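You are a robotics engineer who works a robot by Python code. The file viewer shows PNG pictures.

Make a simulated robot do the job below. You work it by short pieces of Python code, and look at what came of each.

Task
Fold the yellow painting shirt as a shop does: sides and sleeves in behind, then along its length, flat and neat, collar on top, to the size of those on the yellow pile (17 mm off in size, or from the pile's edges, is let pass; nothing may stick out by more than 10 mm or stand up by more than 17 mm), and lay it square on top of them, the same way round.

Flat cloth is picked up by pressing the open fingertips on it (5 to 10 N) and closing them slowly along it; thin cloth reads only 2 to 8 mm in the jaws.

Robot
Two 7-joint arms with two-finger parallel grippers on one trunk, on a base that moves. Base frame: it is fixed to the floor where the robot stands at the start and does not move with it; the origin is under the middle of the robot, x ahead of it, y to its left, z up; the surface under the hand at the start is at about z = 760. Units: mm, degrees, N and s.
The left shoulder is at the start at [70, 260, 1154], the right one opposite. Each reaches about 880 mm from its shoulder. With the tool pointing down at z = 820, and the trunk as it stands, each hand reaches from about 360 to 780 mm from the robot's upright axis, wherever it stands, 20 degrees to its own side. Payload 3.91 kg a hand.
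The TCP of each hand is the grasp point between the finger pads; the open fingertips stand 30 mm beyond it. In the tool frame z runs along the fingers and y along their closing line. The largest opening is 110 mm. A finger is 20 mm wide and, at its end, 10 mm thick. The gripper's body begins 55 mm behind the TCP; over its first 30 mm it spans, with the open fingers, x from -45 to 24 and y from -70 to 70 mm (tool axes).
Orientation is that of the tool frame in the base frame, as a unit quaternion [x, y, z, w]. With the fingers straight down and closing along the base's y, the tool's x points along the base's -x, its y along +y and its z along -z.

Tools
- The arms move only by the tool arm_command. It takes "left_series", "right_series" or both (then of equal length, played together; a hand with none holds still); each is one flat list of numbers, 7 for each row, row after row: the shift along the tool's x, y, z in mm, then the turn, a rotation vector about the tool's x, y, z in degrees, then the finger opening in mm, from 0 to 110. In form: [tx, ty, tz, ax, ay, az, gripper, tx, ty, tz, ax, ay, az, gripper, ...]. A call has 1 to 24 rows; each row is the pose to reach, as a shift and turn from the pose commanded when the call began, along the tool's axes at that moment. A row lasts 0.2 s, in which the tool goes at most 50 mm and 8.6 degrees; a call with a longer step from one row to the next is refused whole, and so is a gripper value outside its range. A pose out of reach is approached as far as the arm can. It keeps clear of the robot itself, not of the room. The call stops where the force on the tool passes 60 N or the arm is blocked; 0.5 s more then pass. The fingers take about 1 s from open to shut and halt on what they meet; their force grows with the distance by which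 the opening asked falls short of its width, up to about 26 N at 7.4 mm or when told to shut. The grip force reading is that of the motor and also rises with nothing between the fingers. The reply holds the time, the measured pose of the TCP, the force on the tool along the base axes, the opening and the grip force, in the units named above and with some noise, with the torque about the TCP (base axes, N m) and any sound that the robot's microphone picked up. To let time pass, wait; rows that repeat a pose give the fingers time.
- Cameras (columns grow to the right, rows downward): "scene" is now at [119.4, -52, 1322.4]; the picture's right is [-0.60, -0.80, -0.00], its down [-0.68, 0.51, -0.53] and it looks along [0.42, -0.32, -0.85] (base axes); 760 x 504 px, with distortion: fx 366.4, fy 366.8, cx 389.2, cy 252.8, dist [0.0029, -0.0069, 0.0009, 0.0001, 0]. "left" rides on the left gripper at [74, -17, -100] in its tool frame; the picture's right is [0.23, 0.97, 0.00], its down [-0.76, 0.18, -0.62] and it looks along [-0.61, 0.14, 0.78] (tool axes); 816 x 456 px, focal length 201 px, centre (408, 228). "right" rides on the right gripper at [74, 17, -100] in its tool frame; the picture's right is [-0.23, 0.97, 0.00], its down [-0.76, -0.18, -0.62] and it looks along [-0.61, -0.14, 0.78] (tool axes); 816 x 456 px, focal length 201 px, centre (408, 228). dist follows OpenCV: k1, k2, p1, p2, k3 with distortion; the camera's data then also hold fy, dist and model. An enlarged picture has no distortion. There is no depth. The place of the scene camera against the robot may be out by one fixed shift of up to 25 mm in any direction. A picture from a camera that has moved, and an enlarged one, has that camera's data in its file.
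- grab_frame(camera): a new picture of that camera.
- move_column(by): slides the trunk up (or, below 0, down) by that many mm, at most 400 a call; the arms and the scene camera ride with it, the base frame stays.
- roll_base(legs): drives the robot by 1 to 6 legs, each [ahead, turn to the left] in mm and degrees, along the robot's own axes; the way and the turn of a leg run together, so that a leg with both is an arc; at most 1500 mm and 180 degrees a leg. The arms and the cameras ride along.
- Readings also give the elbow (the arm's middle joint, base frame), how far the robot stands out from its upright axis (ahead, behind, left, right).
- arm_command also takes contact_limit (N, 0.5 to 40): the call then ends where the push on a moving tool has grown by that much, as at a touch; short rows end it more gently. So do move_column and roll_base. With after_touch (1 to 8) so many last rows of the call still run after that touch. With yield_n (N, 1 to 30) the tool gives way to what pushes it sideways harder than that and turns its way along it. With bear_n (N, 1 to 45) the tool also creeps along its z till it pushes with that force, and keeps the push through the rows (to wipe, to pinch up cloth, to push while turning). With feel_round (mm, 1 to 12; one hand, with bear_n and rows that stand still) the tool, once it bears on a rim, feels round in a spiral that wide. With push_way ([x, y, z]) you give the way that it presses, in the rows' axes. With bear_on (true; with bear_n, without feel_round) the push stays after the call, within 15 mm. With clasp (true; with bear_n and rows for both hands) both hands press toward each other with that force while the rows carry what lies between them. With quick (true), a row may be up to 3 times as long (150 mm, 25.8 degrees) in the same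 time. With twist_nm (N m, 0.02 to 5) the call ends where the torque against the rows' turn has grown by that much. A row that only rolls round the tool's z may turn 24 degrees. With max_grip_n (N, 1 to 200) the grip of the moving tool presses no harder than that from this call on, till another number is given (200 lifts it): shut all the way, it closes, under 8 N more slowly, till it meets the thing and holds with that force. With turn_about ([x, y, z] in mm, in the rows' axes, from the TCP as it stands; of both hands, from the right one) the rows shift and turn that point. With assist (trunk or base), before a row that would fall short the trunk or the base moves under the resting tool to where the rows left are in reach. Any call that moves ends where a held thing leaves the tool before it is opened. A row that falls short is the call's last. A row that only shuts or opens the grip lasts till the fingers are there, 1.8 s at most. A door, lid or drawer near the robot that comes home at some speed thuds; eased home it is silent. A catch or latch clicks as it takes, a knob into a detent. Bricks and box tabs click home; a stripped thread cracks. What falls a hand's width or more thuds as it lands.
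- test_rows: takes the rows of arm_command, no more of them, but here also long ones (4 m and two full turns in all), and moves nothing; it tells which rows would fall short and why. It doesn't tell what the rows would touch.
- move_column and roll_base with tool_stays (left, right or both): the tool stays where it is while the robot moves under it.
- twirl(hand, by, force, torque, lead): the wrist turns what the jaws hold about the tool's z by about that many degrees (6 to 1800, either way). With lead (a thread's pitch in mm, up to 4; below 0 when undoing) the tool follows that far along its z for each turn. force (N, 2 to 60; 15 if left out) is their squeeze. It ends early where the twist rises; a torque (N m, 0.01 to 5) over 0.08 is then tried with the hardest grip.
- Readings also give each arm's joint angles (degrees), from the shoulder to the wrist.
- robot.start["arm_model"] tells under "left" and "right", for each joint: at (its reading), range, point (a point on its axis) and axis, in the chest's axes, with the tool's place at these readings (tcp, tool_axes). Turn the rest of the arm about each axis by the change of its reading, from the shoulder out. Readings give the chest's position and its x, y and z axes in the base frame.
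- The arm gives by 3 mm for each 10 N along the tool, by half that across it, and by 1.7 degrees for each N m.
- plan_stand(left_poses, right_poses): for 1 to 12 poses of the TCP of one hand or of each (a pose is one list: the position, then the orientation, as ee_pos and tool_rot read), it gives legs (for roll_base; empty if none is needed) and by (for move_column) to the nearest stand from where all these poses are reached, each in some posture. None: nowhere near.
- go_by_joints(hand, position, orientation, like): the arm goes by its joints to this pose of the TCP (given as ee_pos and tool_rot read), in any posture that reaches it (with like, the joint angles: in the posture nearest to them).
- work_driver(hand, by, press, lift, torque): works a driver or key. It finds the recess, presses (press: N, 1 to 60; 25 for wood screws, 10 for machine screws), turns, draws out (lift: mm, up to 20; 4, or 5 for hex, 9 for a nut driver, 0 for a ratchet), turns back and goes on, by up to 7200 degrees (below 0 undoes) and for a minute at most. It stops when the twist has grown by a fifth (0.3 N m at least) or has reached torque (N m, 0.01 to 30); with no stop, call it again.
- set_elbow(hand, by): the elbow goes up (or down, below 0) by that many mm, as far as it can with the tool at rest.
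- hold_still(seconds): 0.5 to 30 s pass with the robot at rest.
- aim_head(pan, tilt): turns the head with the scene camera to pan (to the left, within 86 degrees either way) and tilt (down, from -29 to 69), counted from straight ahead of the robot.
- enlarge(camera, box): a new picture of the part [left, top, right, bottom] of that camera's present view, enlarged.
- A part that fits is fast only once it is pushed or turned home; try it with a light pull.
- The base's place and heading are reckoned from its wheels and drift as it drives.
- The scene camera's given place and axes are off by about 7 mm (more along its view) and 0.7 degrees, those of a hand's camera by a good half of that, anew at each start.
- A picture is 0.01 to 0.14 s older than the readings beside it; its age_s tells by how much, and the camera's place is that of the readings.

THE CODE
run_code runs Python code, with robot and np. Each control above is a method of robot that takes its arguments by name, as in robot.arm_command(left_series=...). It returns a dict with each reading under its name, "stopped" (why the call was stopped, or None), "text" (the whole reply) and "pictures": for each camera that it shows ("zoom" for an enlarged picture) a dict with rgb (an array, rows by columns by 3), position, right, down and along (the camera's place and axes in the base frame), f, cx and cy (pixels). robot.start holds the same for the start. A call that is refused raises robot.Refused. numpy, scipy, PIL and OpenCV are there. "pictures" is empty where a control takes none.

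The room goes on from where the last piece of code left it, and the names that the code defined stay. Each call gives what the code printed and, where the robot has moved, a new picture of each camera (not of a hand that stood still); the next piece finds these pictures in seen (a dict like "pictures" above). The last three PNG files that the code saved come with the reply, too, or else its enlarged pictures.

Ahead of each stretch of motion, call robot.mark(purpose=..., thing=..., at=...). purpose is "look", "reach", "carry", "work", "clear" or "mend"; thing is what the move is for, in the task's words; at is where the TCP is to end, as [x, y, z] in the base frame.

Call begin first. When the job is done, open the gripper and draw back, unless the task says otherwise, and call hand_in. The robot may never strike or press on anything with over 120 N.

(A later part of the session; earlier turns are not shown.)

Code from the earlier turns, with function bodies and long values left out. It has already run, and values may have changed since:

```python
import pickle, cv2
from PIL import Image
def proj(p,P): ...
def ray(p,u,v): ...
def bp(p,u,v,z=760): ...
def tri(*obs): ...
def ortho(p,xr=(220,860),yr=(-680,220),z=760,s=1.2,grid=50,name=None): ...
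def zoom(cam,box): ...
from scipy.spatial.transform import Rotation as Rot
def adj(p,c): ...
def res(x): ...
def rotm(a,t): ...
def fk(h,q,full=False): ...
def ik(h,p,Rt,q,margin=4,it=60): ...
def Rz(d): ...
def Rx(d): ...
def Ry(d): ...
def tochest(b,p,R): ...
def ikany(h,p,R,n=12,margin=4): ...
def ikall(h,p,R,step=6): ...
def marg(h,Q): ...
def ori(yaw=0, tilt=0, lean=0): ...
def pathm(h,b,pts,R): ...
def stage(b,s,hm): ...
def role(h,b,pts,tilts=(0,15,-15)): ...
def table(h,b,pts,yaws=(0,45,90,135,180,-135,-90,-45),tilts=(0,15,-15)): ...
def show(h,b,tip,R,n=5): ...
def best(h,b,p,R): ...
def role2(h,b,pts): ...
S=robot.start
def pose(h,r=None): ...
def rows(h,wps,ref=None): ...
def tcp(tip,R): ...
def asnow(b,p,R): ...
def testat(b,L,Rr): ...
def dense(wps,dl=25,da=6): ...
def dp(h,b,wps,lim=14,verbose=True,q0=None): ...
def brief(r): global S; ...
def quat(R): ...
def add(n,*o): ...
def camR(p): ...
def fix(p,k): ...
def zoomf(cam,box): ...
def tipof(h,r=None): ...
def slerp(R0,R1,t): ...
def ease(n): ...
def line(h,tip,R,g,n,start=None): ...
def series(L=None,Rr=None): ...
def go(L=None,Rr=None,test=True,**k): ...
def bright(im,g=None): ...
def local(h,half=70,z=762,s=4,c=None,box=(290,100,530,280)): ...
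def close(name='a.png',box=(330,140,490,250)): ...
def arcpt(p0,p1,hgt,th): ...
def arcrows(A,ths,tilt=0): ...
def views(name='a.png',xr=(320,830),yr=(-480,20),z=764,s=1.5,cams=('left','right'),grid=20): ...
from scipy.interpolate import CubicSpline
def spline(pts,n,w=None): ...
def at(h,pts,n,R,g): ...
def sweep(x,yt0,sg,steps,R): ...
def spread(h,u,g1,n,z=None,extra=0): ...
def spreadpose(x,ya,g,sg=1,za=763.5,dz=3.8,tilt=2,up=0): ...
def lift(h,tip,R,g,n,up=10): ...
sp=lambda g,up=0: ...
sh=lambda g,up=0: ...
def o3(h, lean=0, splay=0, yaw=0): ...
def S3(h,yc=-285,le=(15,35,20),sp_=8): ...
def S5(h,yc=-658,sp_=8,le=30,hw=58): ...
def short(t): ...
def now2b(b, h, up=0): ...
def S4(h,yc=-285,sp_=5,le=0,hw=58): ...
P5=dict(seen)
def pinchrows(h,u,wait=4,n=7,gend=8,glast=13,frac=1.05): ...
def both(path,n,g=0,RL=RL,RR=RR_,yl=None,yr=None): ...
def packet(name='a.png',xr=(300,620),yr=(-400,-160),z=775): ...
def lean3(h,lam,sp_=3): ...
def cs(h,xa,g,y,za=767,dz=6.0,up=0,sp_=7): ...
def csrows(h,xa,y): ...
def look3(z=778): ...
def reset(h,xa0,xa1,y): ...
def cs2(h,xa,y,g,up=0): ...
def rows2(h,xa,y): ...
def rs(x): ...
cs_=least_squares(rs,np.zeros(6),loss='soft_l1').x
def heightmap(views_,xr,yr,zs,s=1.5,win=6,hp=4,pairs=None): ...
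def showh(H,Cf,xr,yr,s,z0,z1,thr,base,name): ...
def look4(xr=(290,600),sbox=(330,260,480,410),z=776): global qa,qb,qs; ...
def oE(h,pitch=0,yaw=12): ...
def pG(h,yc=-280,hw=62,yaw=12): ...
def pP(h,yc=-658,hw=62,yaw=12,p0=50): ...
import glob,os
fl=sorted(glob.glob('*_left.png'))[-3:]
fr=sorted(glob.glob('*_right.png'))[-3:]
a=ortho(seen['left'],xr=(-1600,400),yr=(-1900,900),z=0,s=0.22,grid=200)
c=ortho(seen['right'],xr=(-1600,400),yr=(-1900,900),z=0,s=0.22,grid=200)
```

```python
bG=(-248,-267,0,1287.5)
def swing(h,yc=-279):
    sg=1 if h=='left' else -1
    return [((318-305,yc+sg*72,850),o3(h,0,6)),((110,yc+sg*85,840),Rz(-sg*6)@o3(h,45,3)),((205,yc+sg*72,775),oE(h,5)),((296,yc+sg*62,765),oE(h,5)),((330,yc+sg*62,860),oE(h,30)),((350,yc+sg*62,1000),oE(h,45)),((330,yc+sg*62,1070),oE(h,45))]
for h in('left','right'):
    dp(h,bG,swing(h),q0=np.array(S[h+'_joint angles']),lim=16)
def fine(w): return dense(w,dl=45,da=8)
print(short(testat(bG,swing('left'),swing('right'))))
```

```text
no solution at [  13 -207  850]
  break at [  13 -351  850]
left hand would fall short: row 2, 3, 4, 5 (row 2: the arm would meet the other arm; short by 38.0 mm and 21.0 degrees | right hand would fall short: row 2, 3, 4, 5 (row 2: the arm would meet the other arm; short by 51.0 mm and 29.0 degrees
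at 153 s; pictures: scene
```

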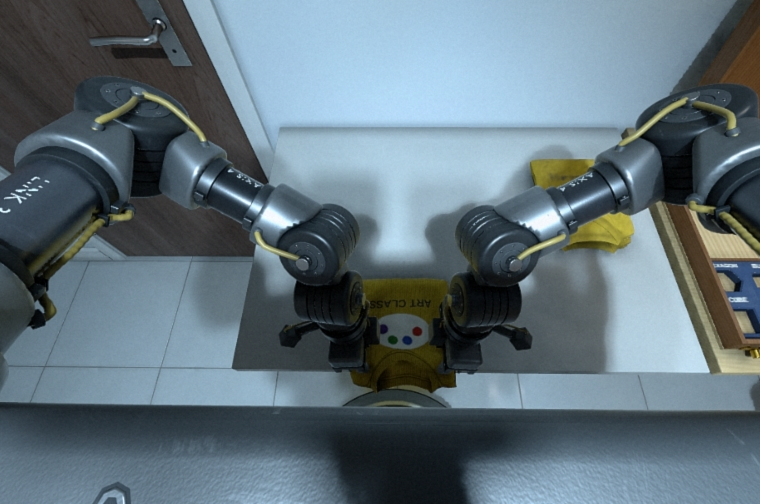

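```python
for t,R in swing('left')[1:]:
    print(np.round(t)); show('left',bG,t,R,4)
def swing(h,yc=-279,w=150,yaw=12):
    sg=1 if h=='left' else -1
    return [((318-305,yc+sg*72,830),o3(h,-5,6)),((90,yc+sg*w,840),o3(h,20,3)),((160,yc+sg*w,810),Rz(-sg*6)@o3(h,55,0)),((205,yc+sg*(w+62)/2,775),oE(h,5,yaw)),((296,yc+sg*62,765),oE(h,5,yaw)),((330,yc+sg*62,860),oE(h,30,yaw)),((350,yc+sg*62,1000),oE(h,45,yaw)),((330,yc+sg*62,1070),oE(h,45,yaw))]
for w,yaw in((130,12),(170,12),(170,20),(220,20)):
    print(w,yaw,short(testat(bG,swing('left',w=w,yaw=yaw),swing('right',w=w,yaw=yaw))))
```

```text
[ 110 -194  840]
   15 [-21, -5, -46, 128, 65, -49, -135] [-290.  -64.  929.]
   13 [59, 16, -126, 129, -9, -101, 39] [ 131.   74. 1082.]
   12 [28, 22, -79, 128, -62, -102, 45] [ -5. 109. 970.]
[ 205 -207  775]
   33 [-4, 11, -61, 83, 49, 6, -75] [-188.   36.  910.]
   19 [-18, -3, -26, 87, 13, 15, -96] [-265.  -41.  920.]
   3 [17, 13, -103, 75, 81, -16, -57] [-75.  50. 927.]
   1 [-21, -21, 5, 86, -23, 13, -117] [-275. -141.  946.]
[ 296 -217  765]
   30 [12, 8, -71, 66, 53, -1, -60] [-89.  16. 919.]
   20 [-2, -3, -32, 72, 21, 13, -87] [-167.  -41.  910.]
   10 [28, 8, -109, 59, 74, -25, -39] [-10.  18. 948.]
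   4 [-7, -19, 3, 73, -15, 14, -114] [-189. -127.  927.]
[ 330 -217  860]
   40 [29, 18, -77, 100, 44, -56, -63] [  8.  84. 969.]
   33 [56, 20, -114, 100, 44, -67, -27] [ 115.   98. 1071.]
   24 [7, 2, -40, 101, 30, -47, -93] [-106.  -15.  915.]
   14 [72, 15, -133, 102, 26, -73, 9] [ 168.   67. 1151.]
[ 350 -217 1000]
   25 [103, 8, -121, 111, -56, -43, 87] [ 195.   19. 1354.]
   21 [29, 3, -35, 113, -1, -94, -63] [ 25.  -8. 967.]
   20 [36, 8, -53, 112, 39, -94, -84] [ 57.  20. 991.]
   17 [26, -6, -19, 112, -41, -95, -42] [ 13. -56. 963.]
[ 330 -217 1070]
   20 [118, 4, -126, 119, -54, -35, 99] [ 165.   -8. 1450.]
   8 [33, -2, -32, 120, -1, -107, -66] [ 50. -35. 985.]
   6 [47, 11, -60, 119, 42, -108, -78] [ 110.   38. 1044.]
   2 [27, -20, -7, 119, -45, -109, -54] [  12. -142.  988.]
130 12 left hand would fall short: row 3, 4, 5, 6 (row 3: joint 3, 5 at its end (1 is at the shoulder); short by 47.0 mm and 25.0 degrees | right hand would fall short: row 3, 4, 5, 6 (row 3: joint 3, 5 at its end (1 is at the shoulder); short by 52.0 mm and 27.0 degrees
170 12 left hand would fall short: row 3, 4, 5, 6 (row 3: joint 3, 5 at its end (1 is at the shoulder); short by 53.0 mm and 27.0 degrees | right hand would fall short: row 3, 4, 5, 6 (row 3: joint 3, 5 at its end (1 is at the shoulder); short by 53.0 mm and 28.0 degrees
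170 20 left hand would fall short: row 3, 4, 5, 6, 7 (row 3: joint 3, 5 at its end (1 is at the shoulder); short by 53.0 mm and 27.0 degrees | right hand would fall short: row 3, 4, 5, 6, 7, 8 (row 3: joint 3, 5 at its end (1 is at the shoulder); short by 53.0 mm and 28.0 degrees
220 20 left hand would fall short: row 3, 4, 5, 6, 7, 8 (row 3: joint 3, 5 at its end (1 is at the shoulder); short by 52.0 mm and 27.0 degrees | right hand would fall short: row 3, 4, 5, 6, 7, 8 (row 3: joint 3 at its end (1 is at the shoulder); short by 47.0 mm and 25.0 degrees
at 153 s; pictures: scene
```

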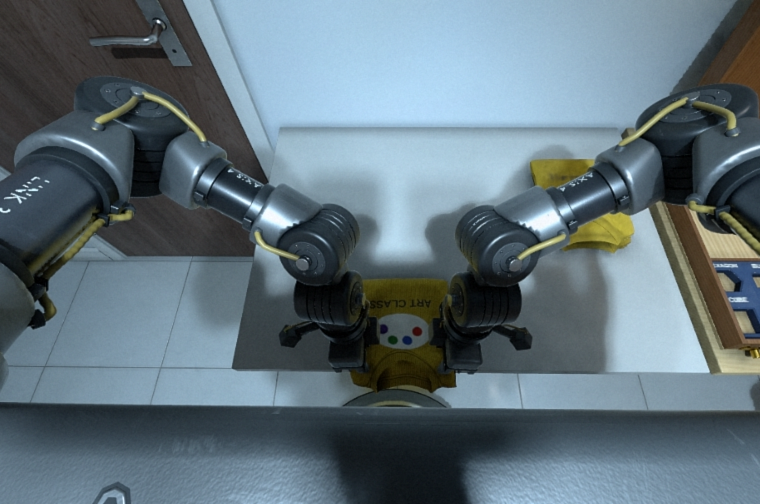

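```python
p=robot.grab_frame(camera='scene')['pictures']['scene']
Image.fromarray(bright(p['rgb'])).resize((1520,1008),Image.LANCZOS).save('a.png')
l=robot.grab_frame(camera='left')['pictures']['left']; r_=robot.grab_frame(camera='right')['pictures']['right']
Image.fromarray(np.vstack([bright(l['rgb']),bright(r_['rgb'])])).save('b.png')
```

```text
at 153 s; pictures: a.png, b.png
```

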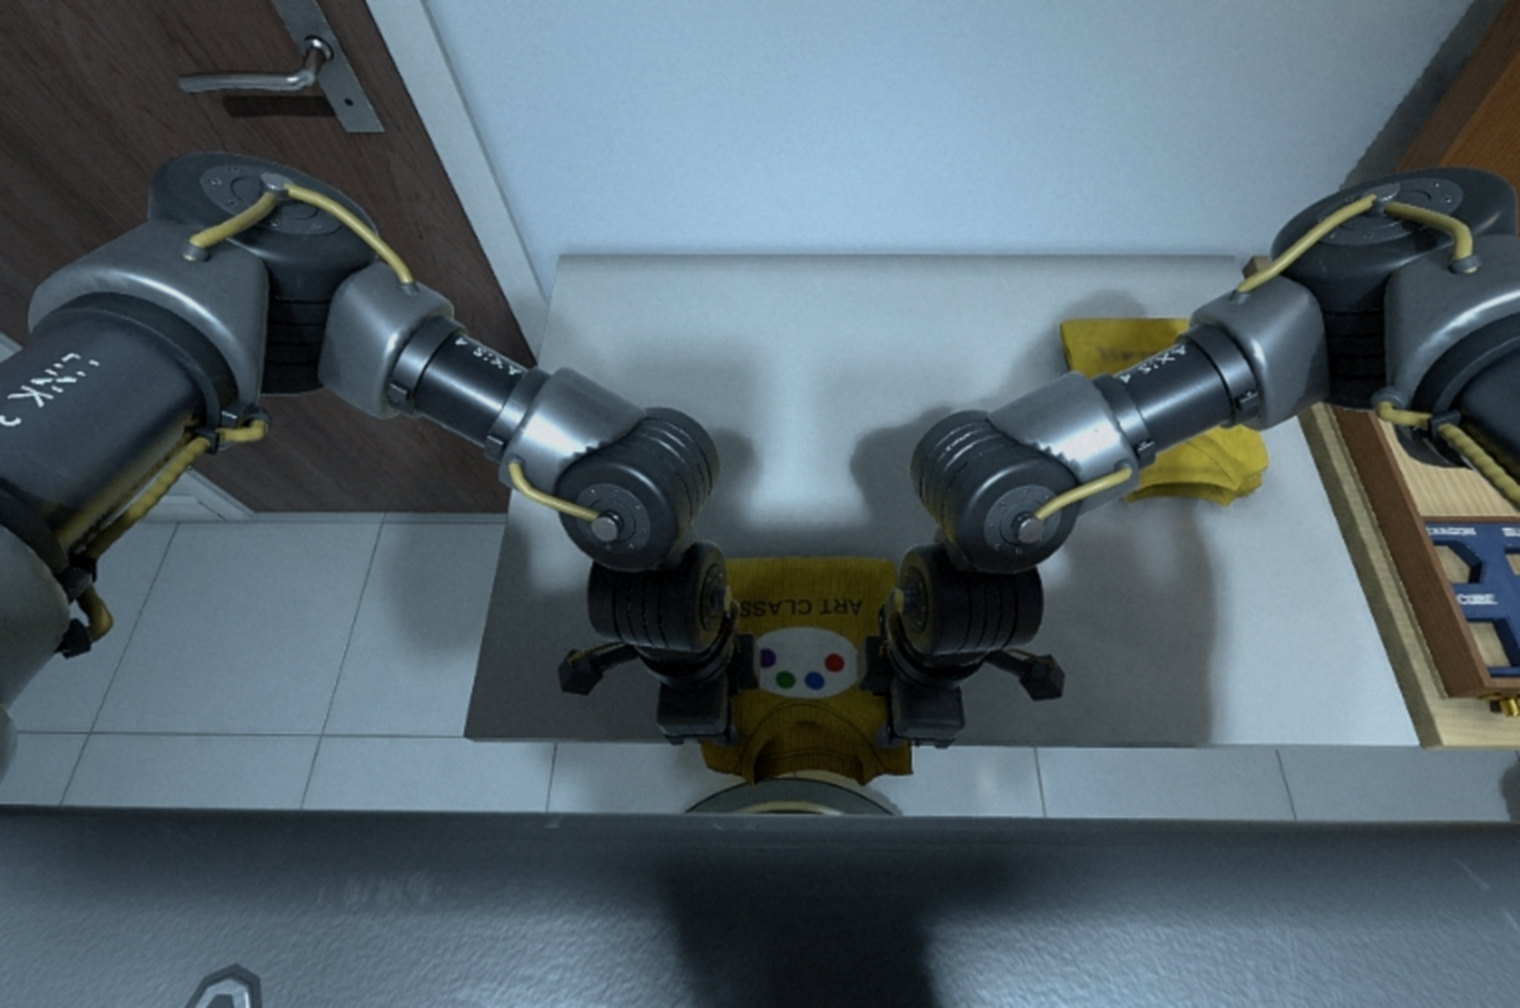

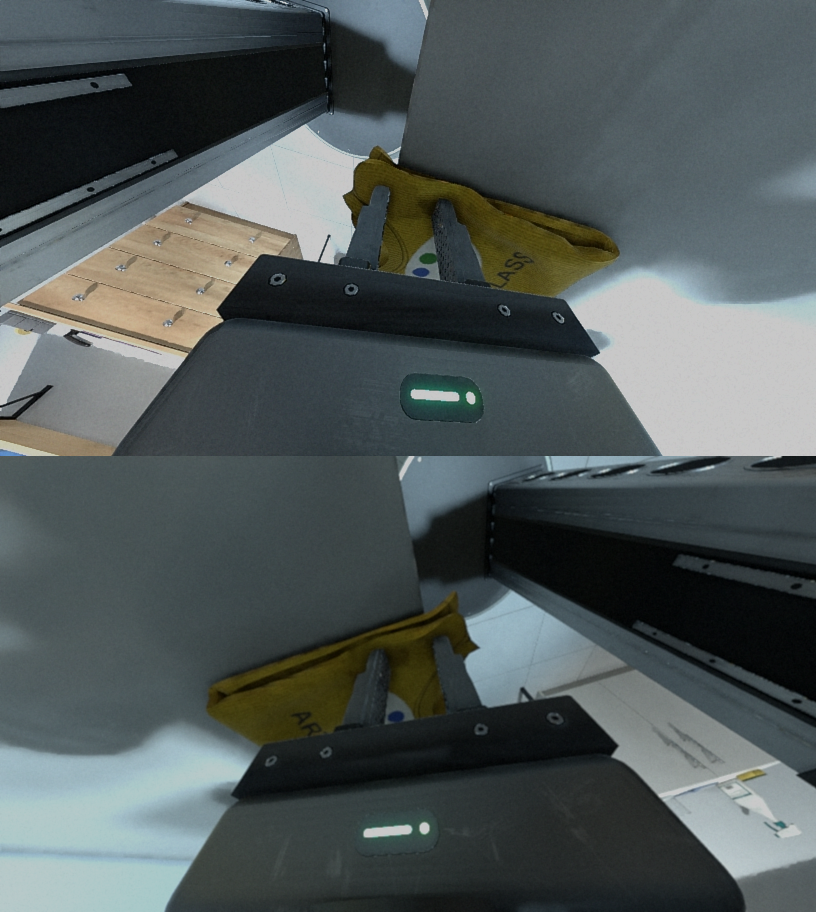

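```python
bG=(-248,-267,0,1288)
def fkw(h,q,b):
    p,R,pts,_=fk(h,q,True); M=Rz(b[2]); o=np.array([b[0],b[1],b[3]])
    return M@p+o,M@R,pts@M.T+o
def nearq(h,b,tip,R,like):
    Q,E=ikall(h,*tochest(b,tcp(tip,R),R),step=1); i=np.abs(Q-like).max(1).argmin(); return Q[i]
def jpath(h,b,q0,q1,n=11,pr=True):
    out=[]
    for s in np.linspace(0,1,n):
        q=q0+(q1-q0)*s; p,R,pts=fkw(h,q,b); tip=p+30*R[:,2]; cam=p+R@np.array([74,-17 if h=='left' else 17,-100])
        out.append((tip,R,pts,cam))
        if pr: print('  ',round(s,1),'tip',tip.round(),'z',R[:,2].round(2),'cam',cam.round(),'wrist',pts[5].round(),'elbow',pts[3].round())
    return out
bn=(57.1,-266.3,-0.1,1287.5)
for h,sg in(('left',1),('right',-1)):
    t=tipof(h)+[0,sg*45,90]; R=pose(h)[1]
    q0=nearq(h,bn,t,R,np.array(S[h+'_joint angles']))
    q1=nearq(h,bG,(190,-279+sg*120,800),oE(h,8,12),np.array([-4,11,-61,83,49,6,-75]))
    print(h,q0.round(),q1.round()); jpath(h,bG,q0,q1)
```

```text
left [  74.   22. -106.  135.  -72.  -20.  109.] [  0.  22. -73.  95.  59.  -6. -73.]
   0.0 tip [  22. -144.  866.] z [-0.16 -0.14 -0.98] cam [ 24. -52. 985.] wrist [  58. -112. 1081.] elbow [ 167.  110. 1183.]
   0.1 tip [ -16. -223.  866.] z [-0.29 -0.38 -0.88] cam [  11. -103.  954.] wrist [  48. -139. 1059.] elbow [ 152.  110. 1141.]
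   0.2 tip [ -32. -296.  882.] z [-0.34 -0.6  -0.72] cam [   5. -158.  930.] wrist [  43. -164. 1041.] elbow [ 131.  109. 1101.]
   0.3 tip [ -24. -357.  905.] z [-0.3  -0.79 -0.54] cam [  10. -210.  914.] wrist [  42. -184. 1024.] elbow [ 105.  109. 1063.]
   0.4 tip [   6. -399.  927.] z [-0.17 -0.92 -0.36] cam [  28. -252.  902.] wrist [  44. -197. 1005.] elbow [  75.  108. 1030.]
   0.5 tip [  52. -418.  939.] z [ 0.02 -0.98 -0.2 ] cam [  58. -275.  892.] wrist [  46. -202.  983.] elbow [  41.  108. 1000.]
   0.6 tip [ 105. -411.  936.] z [ 0.26 -0.96 -0.1 ] cam [  92. -273.  877.] wrist [  48. -199.  958.] elbow [  4. 108. 975.]
   0.7 tip [ 154. -378.  917.] z [ 0.5  -0.86 -0.05] cam [ 120. -244.  858.] wrist [  44. -188.  928.] elbow [-37. 108. 955.]
   0.8 tip [ 190. -322.  884.] z [ 0.72 -0.69 -0.05] cam [ 130. -193.  835.] wrist [  32. -169.  895.] elbow [-79. 108. 940.]
   0.9 tip [ 204. -247.  842.] z [ 0.88 -0.47 -0.09] cam [ 117. -128.  814.] wrist [  10. -144.  862.] elbow [-123.  108.  930.]
   1.0 tip [ 190. -159.  800.] z [ 0.97 -0.21 -0.14] cam [ 77. -59. 801.] wrist [ -23. -114.  831.] elbow [-168.  108.  926.]
right [  94.   23. -129.  137.  -49.  -18.  103.] [ -2.  25. -69.  97.  56.  -5. -72.]
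   0.0 tip [  36. -432.  887.] z [-0.16  0.14 -0.98] cam [  38. -523. 1007.] wrist [  70. -462. 1103.] elbow [ 180. -654. 1291.]
   0.1 tip [   4. -343.  882.] z [-0.26  0.39 -0.88] cam [  30. -463.  969.] wrist [  62. -428. 1076.] elbow [ 176. -653. 1235.]
   0.2 tip [ -11. -261.  895.] z [-0.31  0.61 -0.73] cam [  26. -400.  941.] wrist [  56. -396. 1055.] elbow [ 163. -653. 1179.]
   0.3 tip [  -7. -195.  919.] z [-0.27  0.8  -0.53] cam [  31. -341.  925.] wrist [  53. -371. 1036.] elbow [ 142. -653. 1127.]
   0.4 tip [  19. -149.  944.] z [-0.16  0.93 -0.34] cam [  48. -294.  916.] wrist [  54. -354. 1018.] elbow [ 112. -653. 1078.]
   0.5 tip [  62. -128.  961.] z [ 0.03  0.99 -0.16] cam [  76. -269.  909.] wrist [  55. -345.  997.] elbow [  76. -653. 1035.]
   0.6 tip [ 113. -134.  961.] z [ 0.26  0.96 -0.05] cam [ 108. -271.  897.] wrist [  56. -346.  971.] elbow [  33. -654.  999.]
   0.7 tip [ 162. -168.  941.] z [0.5  0.86 0.01] cam [ 133. -300.  877.] wrist [  52. -358.  939.] elbow [ -16. -655.  970.]
   0.8 tip [ 198. -226.  903.] z [ 0.72  0.69 -0.  ] cam [ 141. -355.  849.] wrist [  39. -379.  904.] elbow [ -68. -656.  948.]
   0.9 tip [ 209. -305.  853.] z [ 0.88  0.47 -0.06] cam [ 123. -424.  822.] wrist [  15. -408.  866.] elbow [-123. -658.  936.]
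   1.0 tip [ 190. -399.  800.] z [ 0.97  0.21 -0.14] cam [  77. -498.  801.] wrist [ -23. -444.  831.] elbow [-179. -659.  932.]
at 153 s; pictures: none, as the robot has not moved
```

```python
def segd(P,a,b):
    d=b-a; t=np.clip((P-a)@d/(d@d),0,1); return np.linalg.norm(P-a-t[...,None]*d,axis=-1)
def body(tip,R,pts,cam):
    return np.vstack([np.linspace(tip,pts[5],8),np.linspace(pts[5],pts[4],3),np.linspace(pts[4],pts[3],6),cam[None]])
for dy,dz,dx,w1,x1,z1,yw in [(120,90,0,150,180,800,12),(150,100,20,150,180,800,12),(150,100,20,180,170,800,20),(180,100,20,200,170,800,25),(120,90,20,200,170,810,35)]:
    P={}
    for h,sg in(('left',1),('right',-1)):
        t=tipof(h)+[dx,sg*dy,dz]; R=pose(h)[1]
        q0=nearq(h,bn,t,R,np.array(S[h+'_joint angles']))
        q1=nearq(h,bG,(x1,-279+sg*w1,z1),oE(h,8,yw),np.array([-4,11,-61,83,49,6,-75]))
        P[h]=jpath(h,bG,q0,q1,21,False)
        T=np.array([o[0] for o in P[h]])
        print(h,q0.round(),q1.round(),'dev',segd(T,T[0],T[-1]).max().round(),'xmax',T[:,0].max().round(),'zmin',T[:,2].min().round())
    d1=min(np.linalg.norm(body(*o)[:,None]-body(*P['right'][0])[None],axis=2).min() for o in P['left'])
    d2=min(np.linalg.norm(body(*o)[:,None]-body(*P['left'][-1])[None],axis=2).min() for o in P['right'])
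    print((dy,dz,dx,w1,x1,z1,yw),'clear',round(d1),round(d2))
```

```text
left [  97.   43. -131.  141.  -52.  -15.   88.] [ -3.  26. -70.  98.  57.  -4. -72.] dev 259.0 xmax 201.0 zmin 800.0
right [ 106.   45. -143.  143.  -46.  -13.   83.] [ -7.  27. -62. 100.  51.  -2. -72.] dev 279.0 xmax 204.0 zmin 800.0
(120, 90, 0, 150, 180, 800, 12) clear 224 162
left [ 105.   43. -140.  140.  -46.  -11.   84.] [ -3.  26. -70.  98.  57.  -4. -72.] dev 259.0 xmax 203.0 zmin 800.0
right [ 103.   50. -137.  140.  -52.  -11.   79.] [ -7.  27. -62. 100.  51.  -2. -72.] dev 252.0 xmax 204.0 zmin 800.0
(150, 100, 20, 150, 180, 800, 12) clear 238 160
left [ 105.   43. -140.  140.  -46.  -11.   84.] [-14.  29. -47. 102.  31.   4. -73.] dev 294.0 xmax 191.0 zmin 800.0
right [ 103.   50. -137.  140.  -52.  -11.   79.] [-16.  31. -44. 102.  29.   6. -71.] dev 274.0 xmax 191.0 zmin 800.0
(150, 100, 20, 180, 170, 800, 20) clear 236 196
left [  90.   57. -121.  139.  -62.  -12.   77.] [-14.  34. -45. 102.  26.   7. -69.] dev 221.0 xmax 183.0 zmin 800.0
right [  93.   60. -124.  139.  -62.  -12.   73.] [-16.  36. -42. 102.  24.   9. -67.] dev 219.0 xmax 185.0 zmin 800.0
(180, 100, 20, 200, 170, 800, 25) clear 338 239
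left [  93.   35. -129.  137.  -51.  -16.   92.] [-10.  41. -48. 102.  20.  11. -64.] dev 252.0 xmax 175.0 zmin 810.0
right [  99.   38. -136.  138.  -47.  -15.   87.] [-11.  44. -46. 102.  19.  13. -62.] dev 258.0 xmax 177.0 zmin 810.0
(120, 90, 20, 200, 170, 810, 35) clear 208 212
at 153 s; pictures: none, as the robot has not moved
```

```python
import time
def cand(dy,dz,dx,w1,x1,z1,yw,n=6,push=0):
    W={}
    for h,sg in(('left',1),('right',-1)):
        t=tipof(h)+[dx,sg*dy,dz]; R=pose(h)[1]
        q0=nearq(h,bn,t,R,np.array(S[h+'_joint angles']))
        q1=nearq(h,bG,(x1,-279+sg*w1,z1),oE(h,8,yw),np.array([-4,11,-61,83,49,6,-75]))
        P=jpath(h,bG,q0,q1,n,False)
        W[h]=[(o[0]+[0,sg*push*np.sin(np.pi*k/(n-1)),0],o[1]) for k,o in enumerate(P)]+pG(h,-279)[:2]
    return W
t0=time.time()
for args in [(180,100,20,200,170,800,25,6,0),(180,100,20,200,170,800,25,6,60),(120,90,20,150,180,800,12,6,150),(60,90,20,150,180,800,12,6,200)]:
    W=cand(*args)
    print(args,[np.round(w[0]).tolist() for w in W['left']])
    print('  ',short(testat(bG,W['left'],W['right'])))
print(time.time()-t0)
```

```text
(180, 100, 20, 200, 170, 800, 25, 6, 0) [[28.0, 37.0, 897.0], [31.0, -106.0, 879.0], [56.0, -218.0, 893.0], [113.0, -262.0, 906.0], [173.0, -214.0, 877.0], [170.0, -79.0, 800.0], [245, -217, 767], [296, -217, 767]]
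   every row is in reach
(180, 100, 20, 200, 170, 800, 25, 6, 60) [[28.0, 37.0, 897.0], [31.0, -70.0, 879.0], [56.0, -161.0, 893.0], [113.0, -205.0, 906.0], [173.0, -178.0, 877.0], [170.0, -79.0, 800.0], [245, -217, 767], [296, -217, 767]]
   every row is in reach
(120, 90, 20, 150, 180, 800, 12, 6, 150) [[44.0, -53.0, 883.0], [16.0, -132.0, 878.0], [44.0, -192.0, 914.0], [121.0, -217.0, 932.0], [192.0, -196.0, 889.0], [180.0, -129.0, 800.0], [245, -217, 767], [296, -217, 767]]
   every row is in reach
Traceback (most recent call last):
  File "code96", line 13, in <module>
    W=cand(*args)
  File "code96", line 6, in cand
    q0=nearq(h,bn,t,R,np.array(S[h+'_joint angles']))
  File "code94", line 6, in nearq
    Q,E=ikall(h,*tochest(b,tcp(tip,R),R),step=1); i=np.abs(Q-like).max(1).argmin(); return Q[i]
                                                    ~~~~~~~~~~~~~~~~~~~~~~~~~~~~^^
ValueError: attempt to get argmin of an empty sequence
at 153 s; pictures: scene
```

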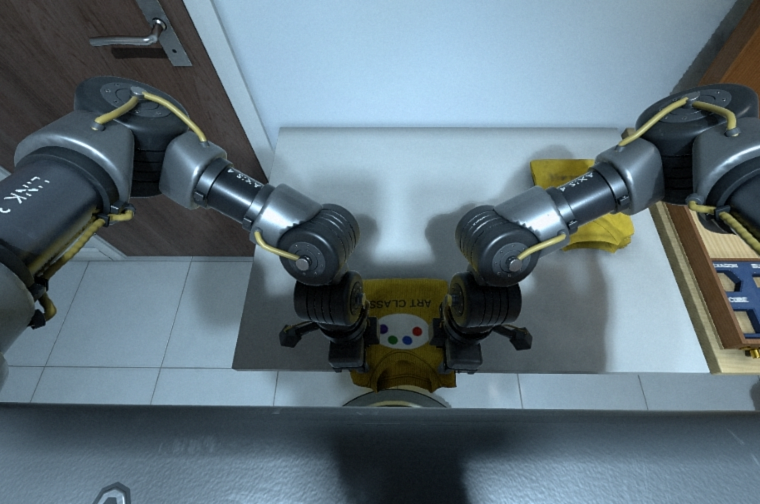

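```python
def swingW(w0,wm,w1,inw,x0=33,z0=870,xm=120,zm=885,x1=195,z1=790,yw=12):
    W={}
    for h,sg in(('left',1),('right',-1)):
        R0=pose(h)[1]; R1=oE(h,8,yw)
        Rm=slerp(R0,R1,0.5)
        # joint-linear middle orientation
        Rj=Rz(-sg*88)@o3(h,90-12,0)
        Rj=MJ[h]
        Rm=slerp(Rm,Rj,inw)
        W[h]=[(np.array([x0,-279+sg*w0,z0]),R0),(np.array([xm,-279+sg*wm,zm]),Rm),(np.array([x1,-279+sg*w1,z1]),R1)]
    return W
MJ={}
for h,sg in(('left',1),('right',-1)):
    MJ[h]=fkw(h,(np.array([80,25,-112,135,-68,-18,105.])+np.array([0,22,-73,95,59,-6,-73.]))/2,bG)[1]
    print(h,MJ[h].round(2).tolist(), np.degrees(Rot.from_matrix(pose(h)[1].T@MJ[h]).magnitude()),np.degrees(Rot.from_matrix(oE(h,8,12).T@MJ[h]).magnitude()),np.degrees(Rot.from_matrix(pose(h)[1].T@oE(h,8,12)).magnitude()))
t0=time.time()
for args in [(160,90,100,1),(160,90,100,.7),(160,90,100,.4),(160,130,100,.7),(160,130,100,.4),(120,70,90,1),(120,70,90,.7),(200,150,100,.4),(200,150,100,0)]:
    W=swingW(*args)
    print(args,short(testat(bG,W['left']+pG('left',-279),W['right']+pG('right',-279))))
print(time.time()-t0)
```

```text
left [[0.4, 0.92, 0.03], [0.21, -0.06, -0.98], [-0.89, 0.4, -0.21]] 75.29467439071679 88.30353836793914 91.61594810777623
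right [[0.4, -0.92, 0.03], [-0.21, -0.06, 0.98], [-0.89, -0.4, -0.22]] 75.48906137440282 88.29388752003581 91.21033252991023
(160, 90, 100, 1) every row is in reach
(160, 90, 100, 0.7) every row is in reach
(160, 90, 100, 0.4) every row is in reach
(160, 130, 100, 0.7) every row is in reach
(160, 130, 100, 0.4) every row is in reach
(120, 70, 90, 1) every row is in reach
(120, 70, 90, 0.7) every row is in reach
(200, 150, 100, 0.4) every row is in reach
(200, 150, 100, 0) left hand would fall short: row 2, 3, 4, 5, 6 (row 2: joint 3, 4, 5 at its end (1 is at the shoulder); short by 12.0 mm and 8.0 degrees | right hand would fall short: row 2, 3, 4, 5, 6 (row 2: joint 3, 4 at its end (1 is at the shoulder); short by 23.0 mm and 14.0 degrees
1.342801809310913
at 153 s; pictures: scene
```

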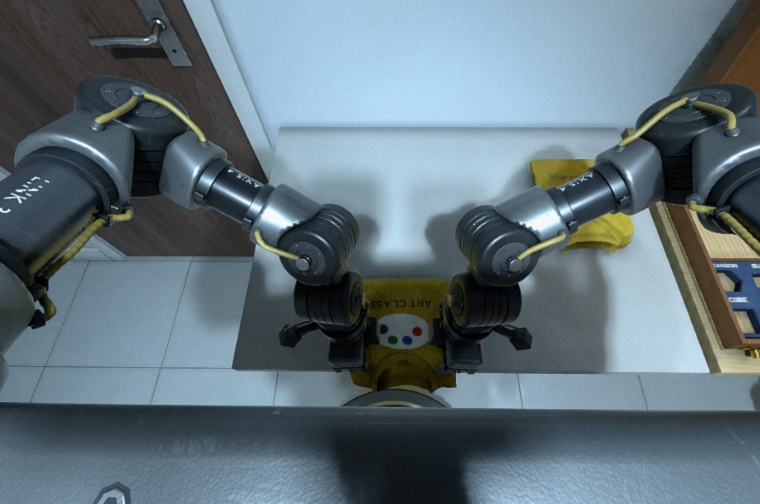

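```python
robot.mark(purpose='clear',thing='yellow painting shirt',at=[338,-159,900])
rowsLR={}
for h,sg in(('left',1),('right',-1)):
    t=tipof(h);R=pose(h)[1]
    pts=spline([t,t+[0,0,25],t+[6,sg*14,62],[338,-279+sg*120,870]],7)
    rowsLR[h]=[(p_,R,35 if k<3 else 35+(k-2)*5) for k,p_ in enumerate(pts)]
print([np.round(r_[0]).tolist() for r_ in rowsLR['left']])
r=go(rowsLR['left'],rowsLR['right'])
if r and not r['stopped']:
    qs=adj(zoomf('scene',[330,260,480,410]),cs_); Image.fromarray(bright(qs['rgb'])).save('b.png')
    robot.mark(purpose='reach',thing='yellow painting shirt',at=[38,-155,900])
    r=brief(robot.roll_base(legs=[[-305,0]]))
    print(r['text'][-600:])
```

```text
[[317.0, -209.0, 785.0], [318.0, -208.0, 802.0], [320.0, -203.0, 821.0], [325.0, -193.0, 838.0], [330.0, -180.0, 852.0], [335.0, -168.0, 863.0], [338.0, -159.0, 870.0]]
t 154.6 stop: None base [57.6, -267.0, -0.1] chest z 1287.6
  left tip [ 337.  -158.7  870.4] z-ax [-0.16 -0.15 -0.98] y-ax [ 0.99 -0.   -0.16] F [-0.1, -0.1, -0.3] open 55.2 grip 0.1 q [83, 17, -116, 132, -61, -18, 109]
  right tip [ 337.3 -399.1  870.5] z-ax [-0.15  0.14 -0.98] y-ax [-0.99  0.    0.15] F [0.1, 0.5, -0.2] open 54.8 grip 0.1 q [82, 22, -115, 134, -63, -19, 107]
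["left joints allow a turn about the tool's z of: [280.0, -60.0]", "right joints allow a turn about the tool's z of: [60.0, -280.0]"]
t 156.9 stop: None base [-243.5, -264.7, -0.0] chest z 1287.6
  left tip [  36.7 -158.5  869.6] z-ax [-0.16 -0.14 -0.98] y-ax [ 0.99 -0.   -0.16] F [0.6, -0.1, -0.1] open 55.2 grip 0.0 q [83, 17, -116, 132, -61, -18, 109]
  right tip [  36.7 -398.5  869.6] z-ax [-0.15  0.14 -0.98] y-ax [-0.99  0.    0.15] F [0.0, 0.3, -0.5] open 54.8 grip 0.1 q [82, 22, -115, 134, -63, -19, 107]
89.0, 81.0, 1231.0]
right_ee_pos: [41.3, -402.7, 898.9]
right_tool_rot: [-0.698, 0.708, 0.104, -0.005]
right_contact_force: [0.0, 0.3, -0.5]
right_moment: [-0.03, 0.02, 0.03]
right_opening: 54.8
right_grip_force: 0.1
right_joint angles: [82.2, 22.1, -115.4, 134.4, -63.0, -19.0, 107.0]
right_elbow: [180.0, -642.0, 1225.0]
trunk travel left (down, up): [-798.0, 142.0]
robot x, y, heading: [-243.5, -264.7, -0.0]
stands out: [520.0, 280.0, 420.0, 450.0]
chest position: [-243.5, -265.5, 1287.6]
chest axes: [[1.0, 0.0002, -0.0025], [-0.0002, 1.0, 0.0], [0.0025, 0.0, 1.0]]
head pan, tilt: [0.0, 63.0]
at 157 s; pictures: scene, right, left, b.png
```

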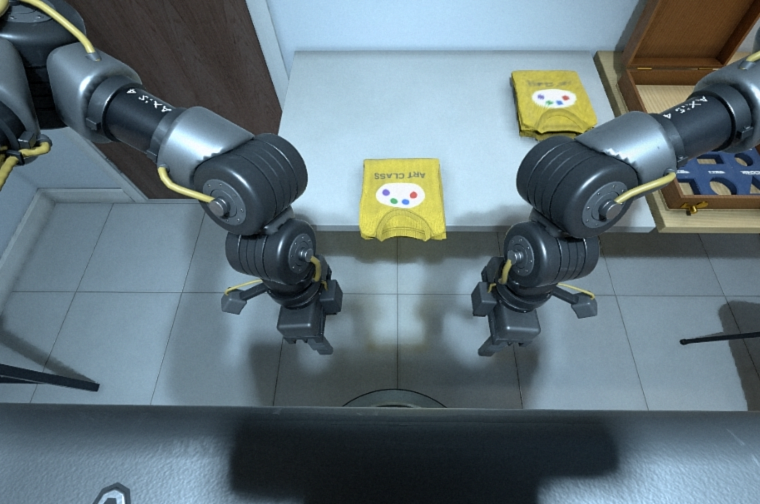

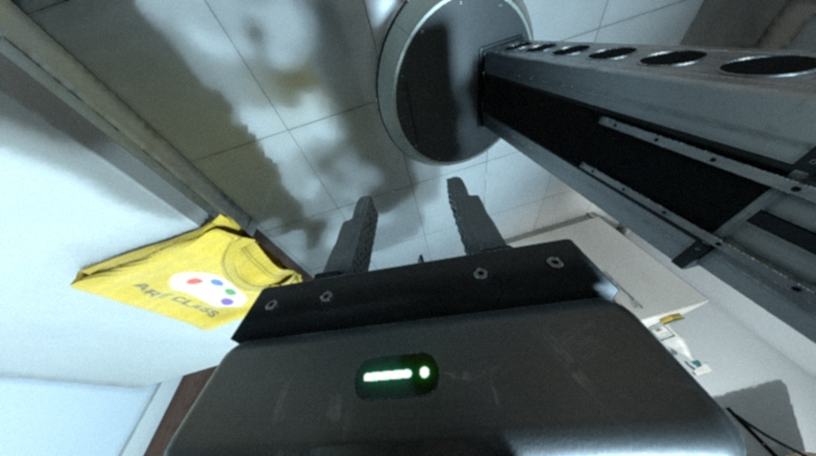

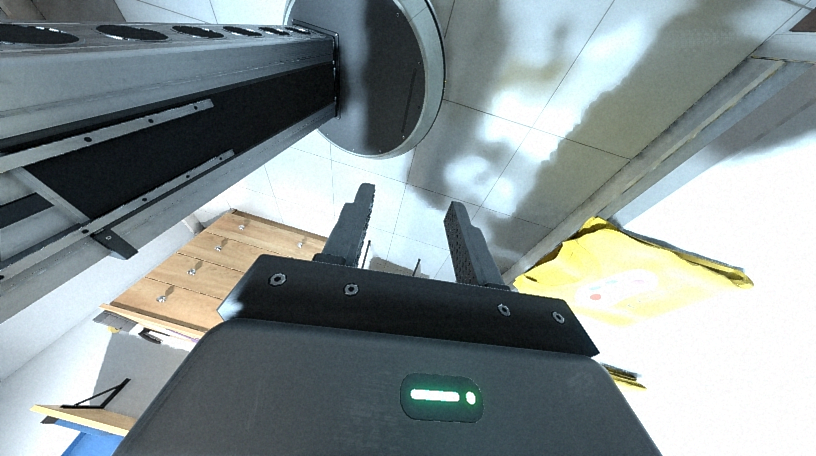

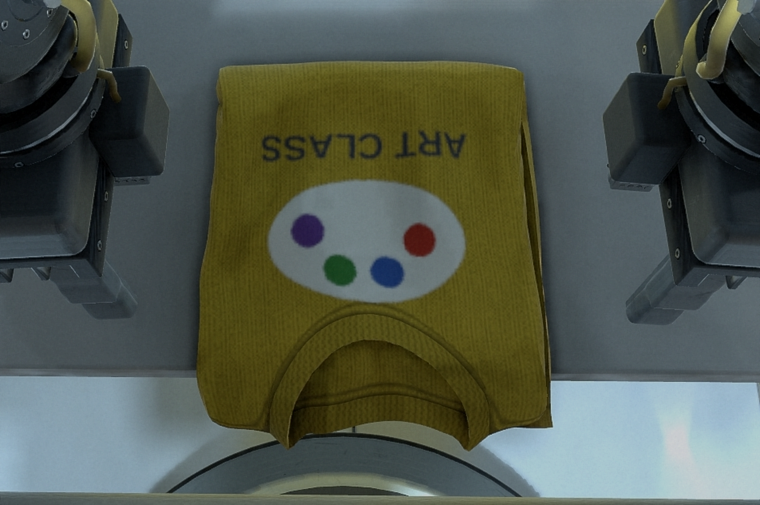

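```python
from scipy.spatial.transform import RotationSpline
G0=adj(zoomf('scene',[330,130,480,260]),cs_); G1=adj(zoomf('scene',[480,50,630,160]),cs_)
bG=(-243.5,-265.5,0,1287.6)
W=swingW(120,80,90,.7,x0=37,z1=785)
RW={}
for h in W:
    w=W[h]; w[0]=(tipof(h),pose(h)[1])
    cs1=CubicSpline([0,.45,1],[x[0] for x in w],bc_type='natural'); rs1=RotationSpline([0,.45,1],Rot.from_matrix([x[1] for x in w]))
    ss=np.linspace(0,1,400); Rs=rs1(ss); da=np.r_[0,np.cumsum(np.degrees((Rs[:-1].inv()*Rs[1:]).magnitude()))]
    n=20; u=np.r_[0.5,0.85,np.ones(n-4),0.8,0.4]; u=np.cumsum(u)/u.sum()
    sk=np.interp(u*da[-1],da,ss); RW[h]=[(cs1(s),rs1(s).as_matrix(),55) for s in sk]; print(h,da[-1])
print([np.round(x[0]).tolist() for x in RW['left']])
print(short(testat(bG,[(a,b) for a,b,_ in RW['left']]+pG('left',-279),[(a,b) for a,b,_ in RW['right']]+pG('right',-279))))
Image.fromarray(np.hstack([bright(G0['rgb'])[:500],bright(G1['rgb'])[:500]])).save('a.png')
```

```text
left 134.64824623744073
right 134.4939865461759
[[42.0, -162.0, 872.0], [50.0, -166.0, 875.0], [60.0, -172.0, 879.0], [69.0, -177.0, 882.0], [78.0, -182.0, 885.0], [87.0, -186.0, 887.0], [96.0, -191.0, 888.0], [107.0, -195.0, 888.0], [119.0, -199.0, 885.0], [131.0, -201.0, 879.0], [141.0, -202.0, 871.0], [149.0, -202.0, 862.0], [156.0, -201.0, 853.0], [163.0, -200.0, 843.0], [169.0, -198.0, 833.0], [175.0, -196.0, 823.0], [181.0, -194.0, 812.0], [187.0, -192.0, 800.0], [192.0, -190.0, 790.0], [195.0, -189.0, 785.0]]
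every row is in reach
at 157 s; pictures: scene, a.png
```

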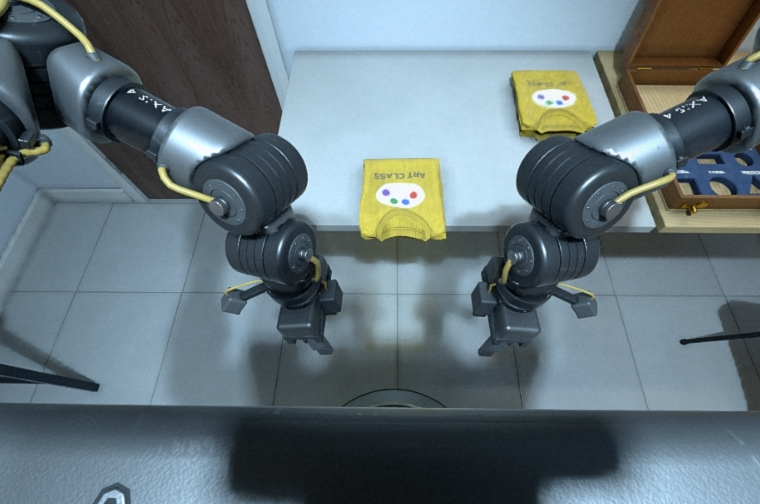

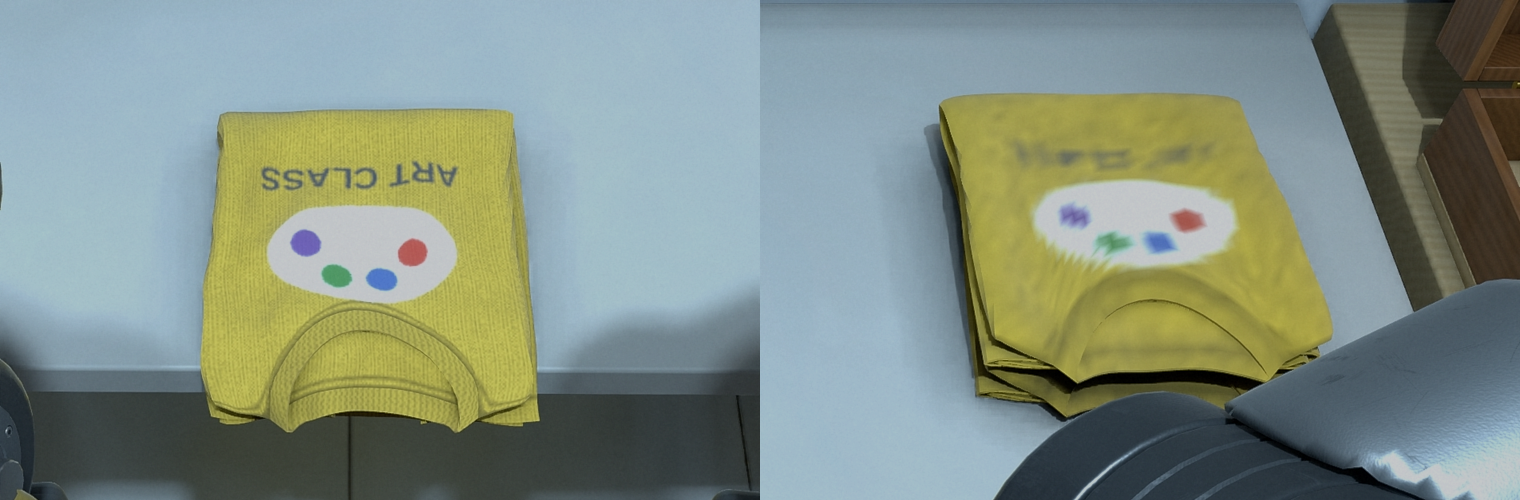

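```python
robot.mark(purpose='reach',thing='yellow painting shirt',at=[166,-183,789])
r=go(RW['left'],RW['right'])
qa=zoomf('left',[250,60,570,240]); qb=zoomf('right',[250,60,570,240])
Image.fromarray(np.vstack([bright(qa['rgb']),bright(qb['rgb'])])).save('a.png')
```

```text
t 161.3 stop: None base [-243.7, -264.7, -0.0] chest z 1286.8
  left tip [ 192.9 -189.3  786.4] z-ax [ 0.97 -0.21 -0.14] y-ax [ 0.13 -0.03  0.99] F [0.3, -0.8, -0.7] open 55.2 grip 0.1 q [9, 18, -89, 87, 72, -12, -67]
  right tip [ 192.7 -369.3  785.8] z-ax [ 0.97  0.21 -0.13] y-ax [-0.13 -0.03 -0.99] F [-0.1, 0.7, -0.2] open 54.8 grip 0.1 q [9, 22, -88, 89, 71, -10, -66]
["left joints allow a turn about the tool's z of: [110.0, -270.0]", "right joints allow a turn about the tool's z of: [270.0, -110.0]"]
at 161 s; pictures: scene, right, left, a.png
```

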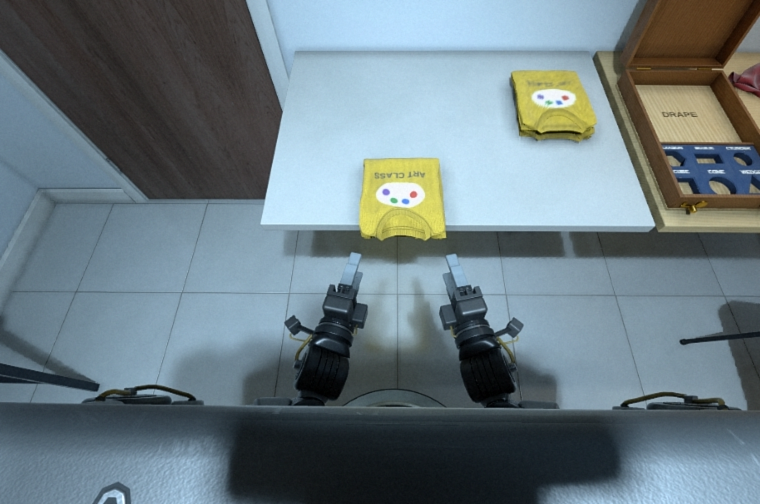

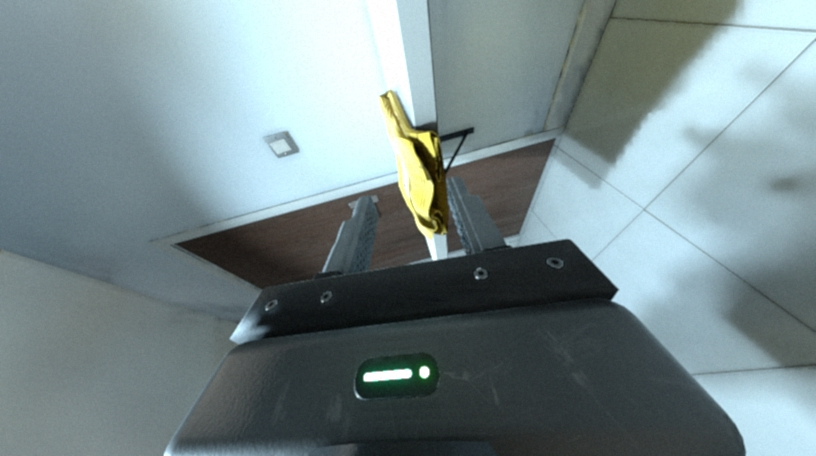

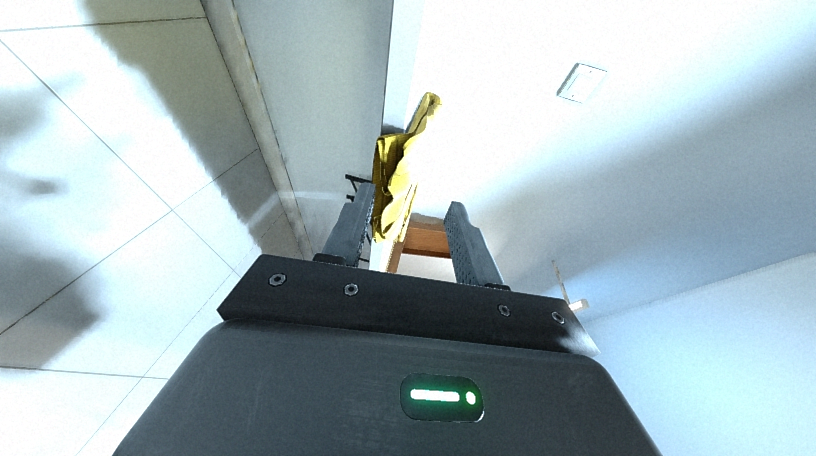

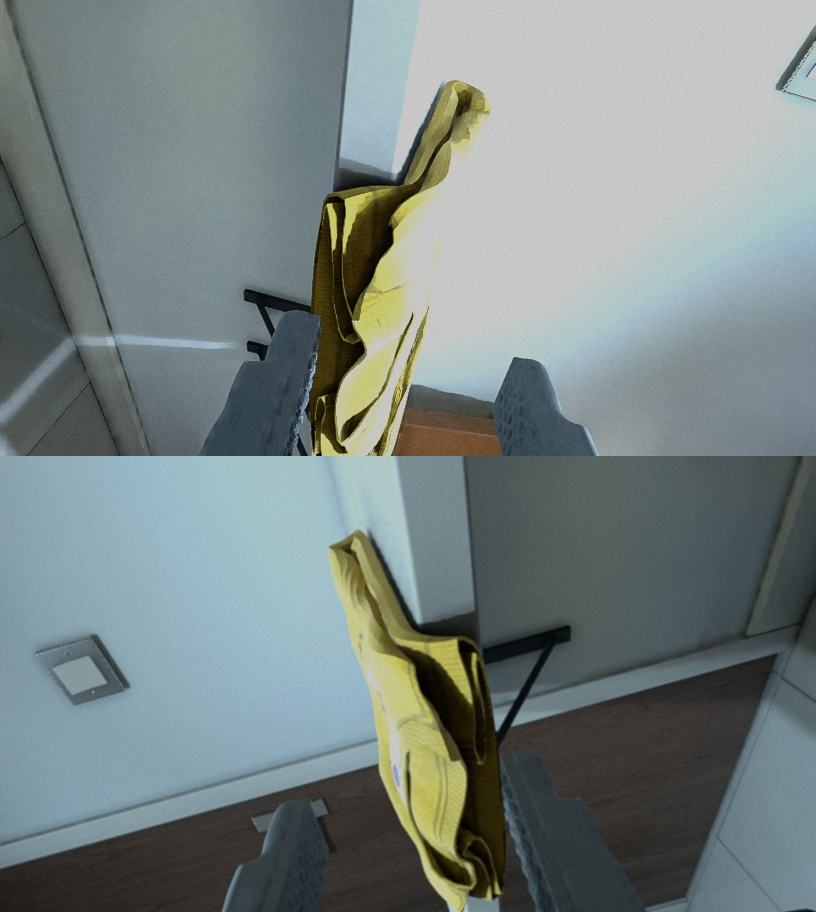

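```python
def virt(p,target,fov_mm=260,W_=900,H_=420,name=None):
    # virtual upright view from the same camera position
    a=np.array(target,float)-p['position']; d=np.linalg.norm(a); a/=d
    rgt=np.cross(a,[0,0,1]); rgt/=np.linalg.norm(rgt); dn=np.cross(a,rgt); f=W_*d/fov_mm
    q=dict(position=p['position'],right=rgt,down=dn,along=a,f=f,cx=W_/2,cy=H_/2)
    U,V=np.meshgrid(np.arange(W_),np.arange(H_))
    P=p['position']+a+((U.ravel()-W_/2)/f)[:,None]*rgt+((V.ravel()-H_/2)/f)[:,None]*dn
    uv=proj(p,P).astype(np.float32)
    q['rgb']=cv2.remap(np.ascontiguousarray(p['rgb']),uv[:,0].reshape(U.shape),uv[:,1].reshape(U.shape),cv2.INTER_CUBIC)
    return q
def drawl(q,pts,col=(255,0,0),im=None):
    im=q['rgb'].copy() if im is None else im
    uv=proj(q,pts)
    for a,b in zip(uv[:-1],uv[1:]): cv2.line(im,tuple(int(round(x)) for x in a),tuple(int(round(x)) for x in b),col,1)
    return im
qa=zoomf('left',[250,80,570,260]); qb=zoomf('right',[250,80,570,260])
va=virt(qa,(300,-255,760),240,1200,480); vb=virt(qb,(300,-303,760),240,1200,480)
ims=[]
for v in(va,vb):
    im=drawl(v,[(300,-100,761),(300,-460,761)],im=bright(v['rgb']).copy()); ims.append(im)
Image.fromarray(np.vstack(ims)).save('a.png')
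G0=adj(zoomf('scene',[330,140,480,280]),cs_); Image.fromarray(bright(G0['rgb'])).save('b.png')
print(qa['position'],qb['position'])
```

```text
[ 79.99879308 -88.92772506 783.77124703] [  78.55917497 -467.58667537  790.22621014]
at 161 s; pictures: a.png, b.png
```

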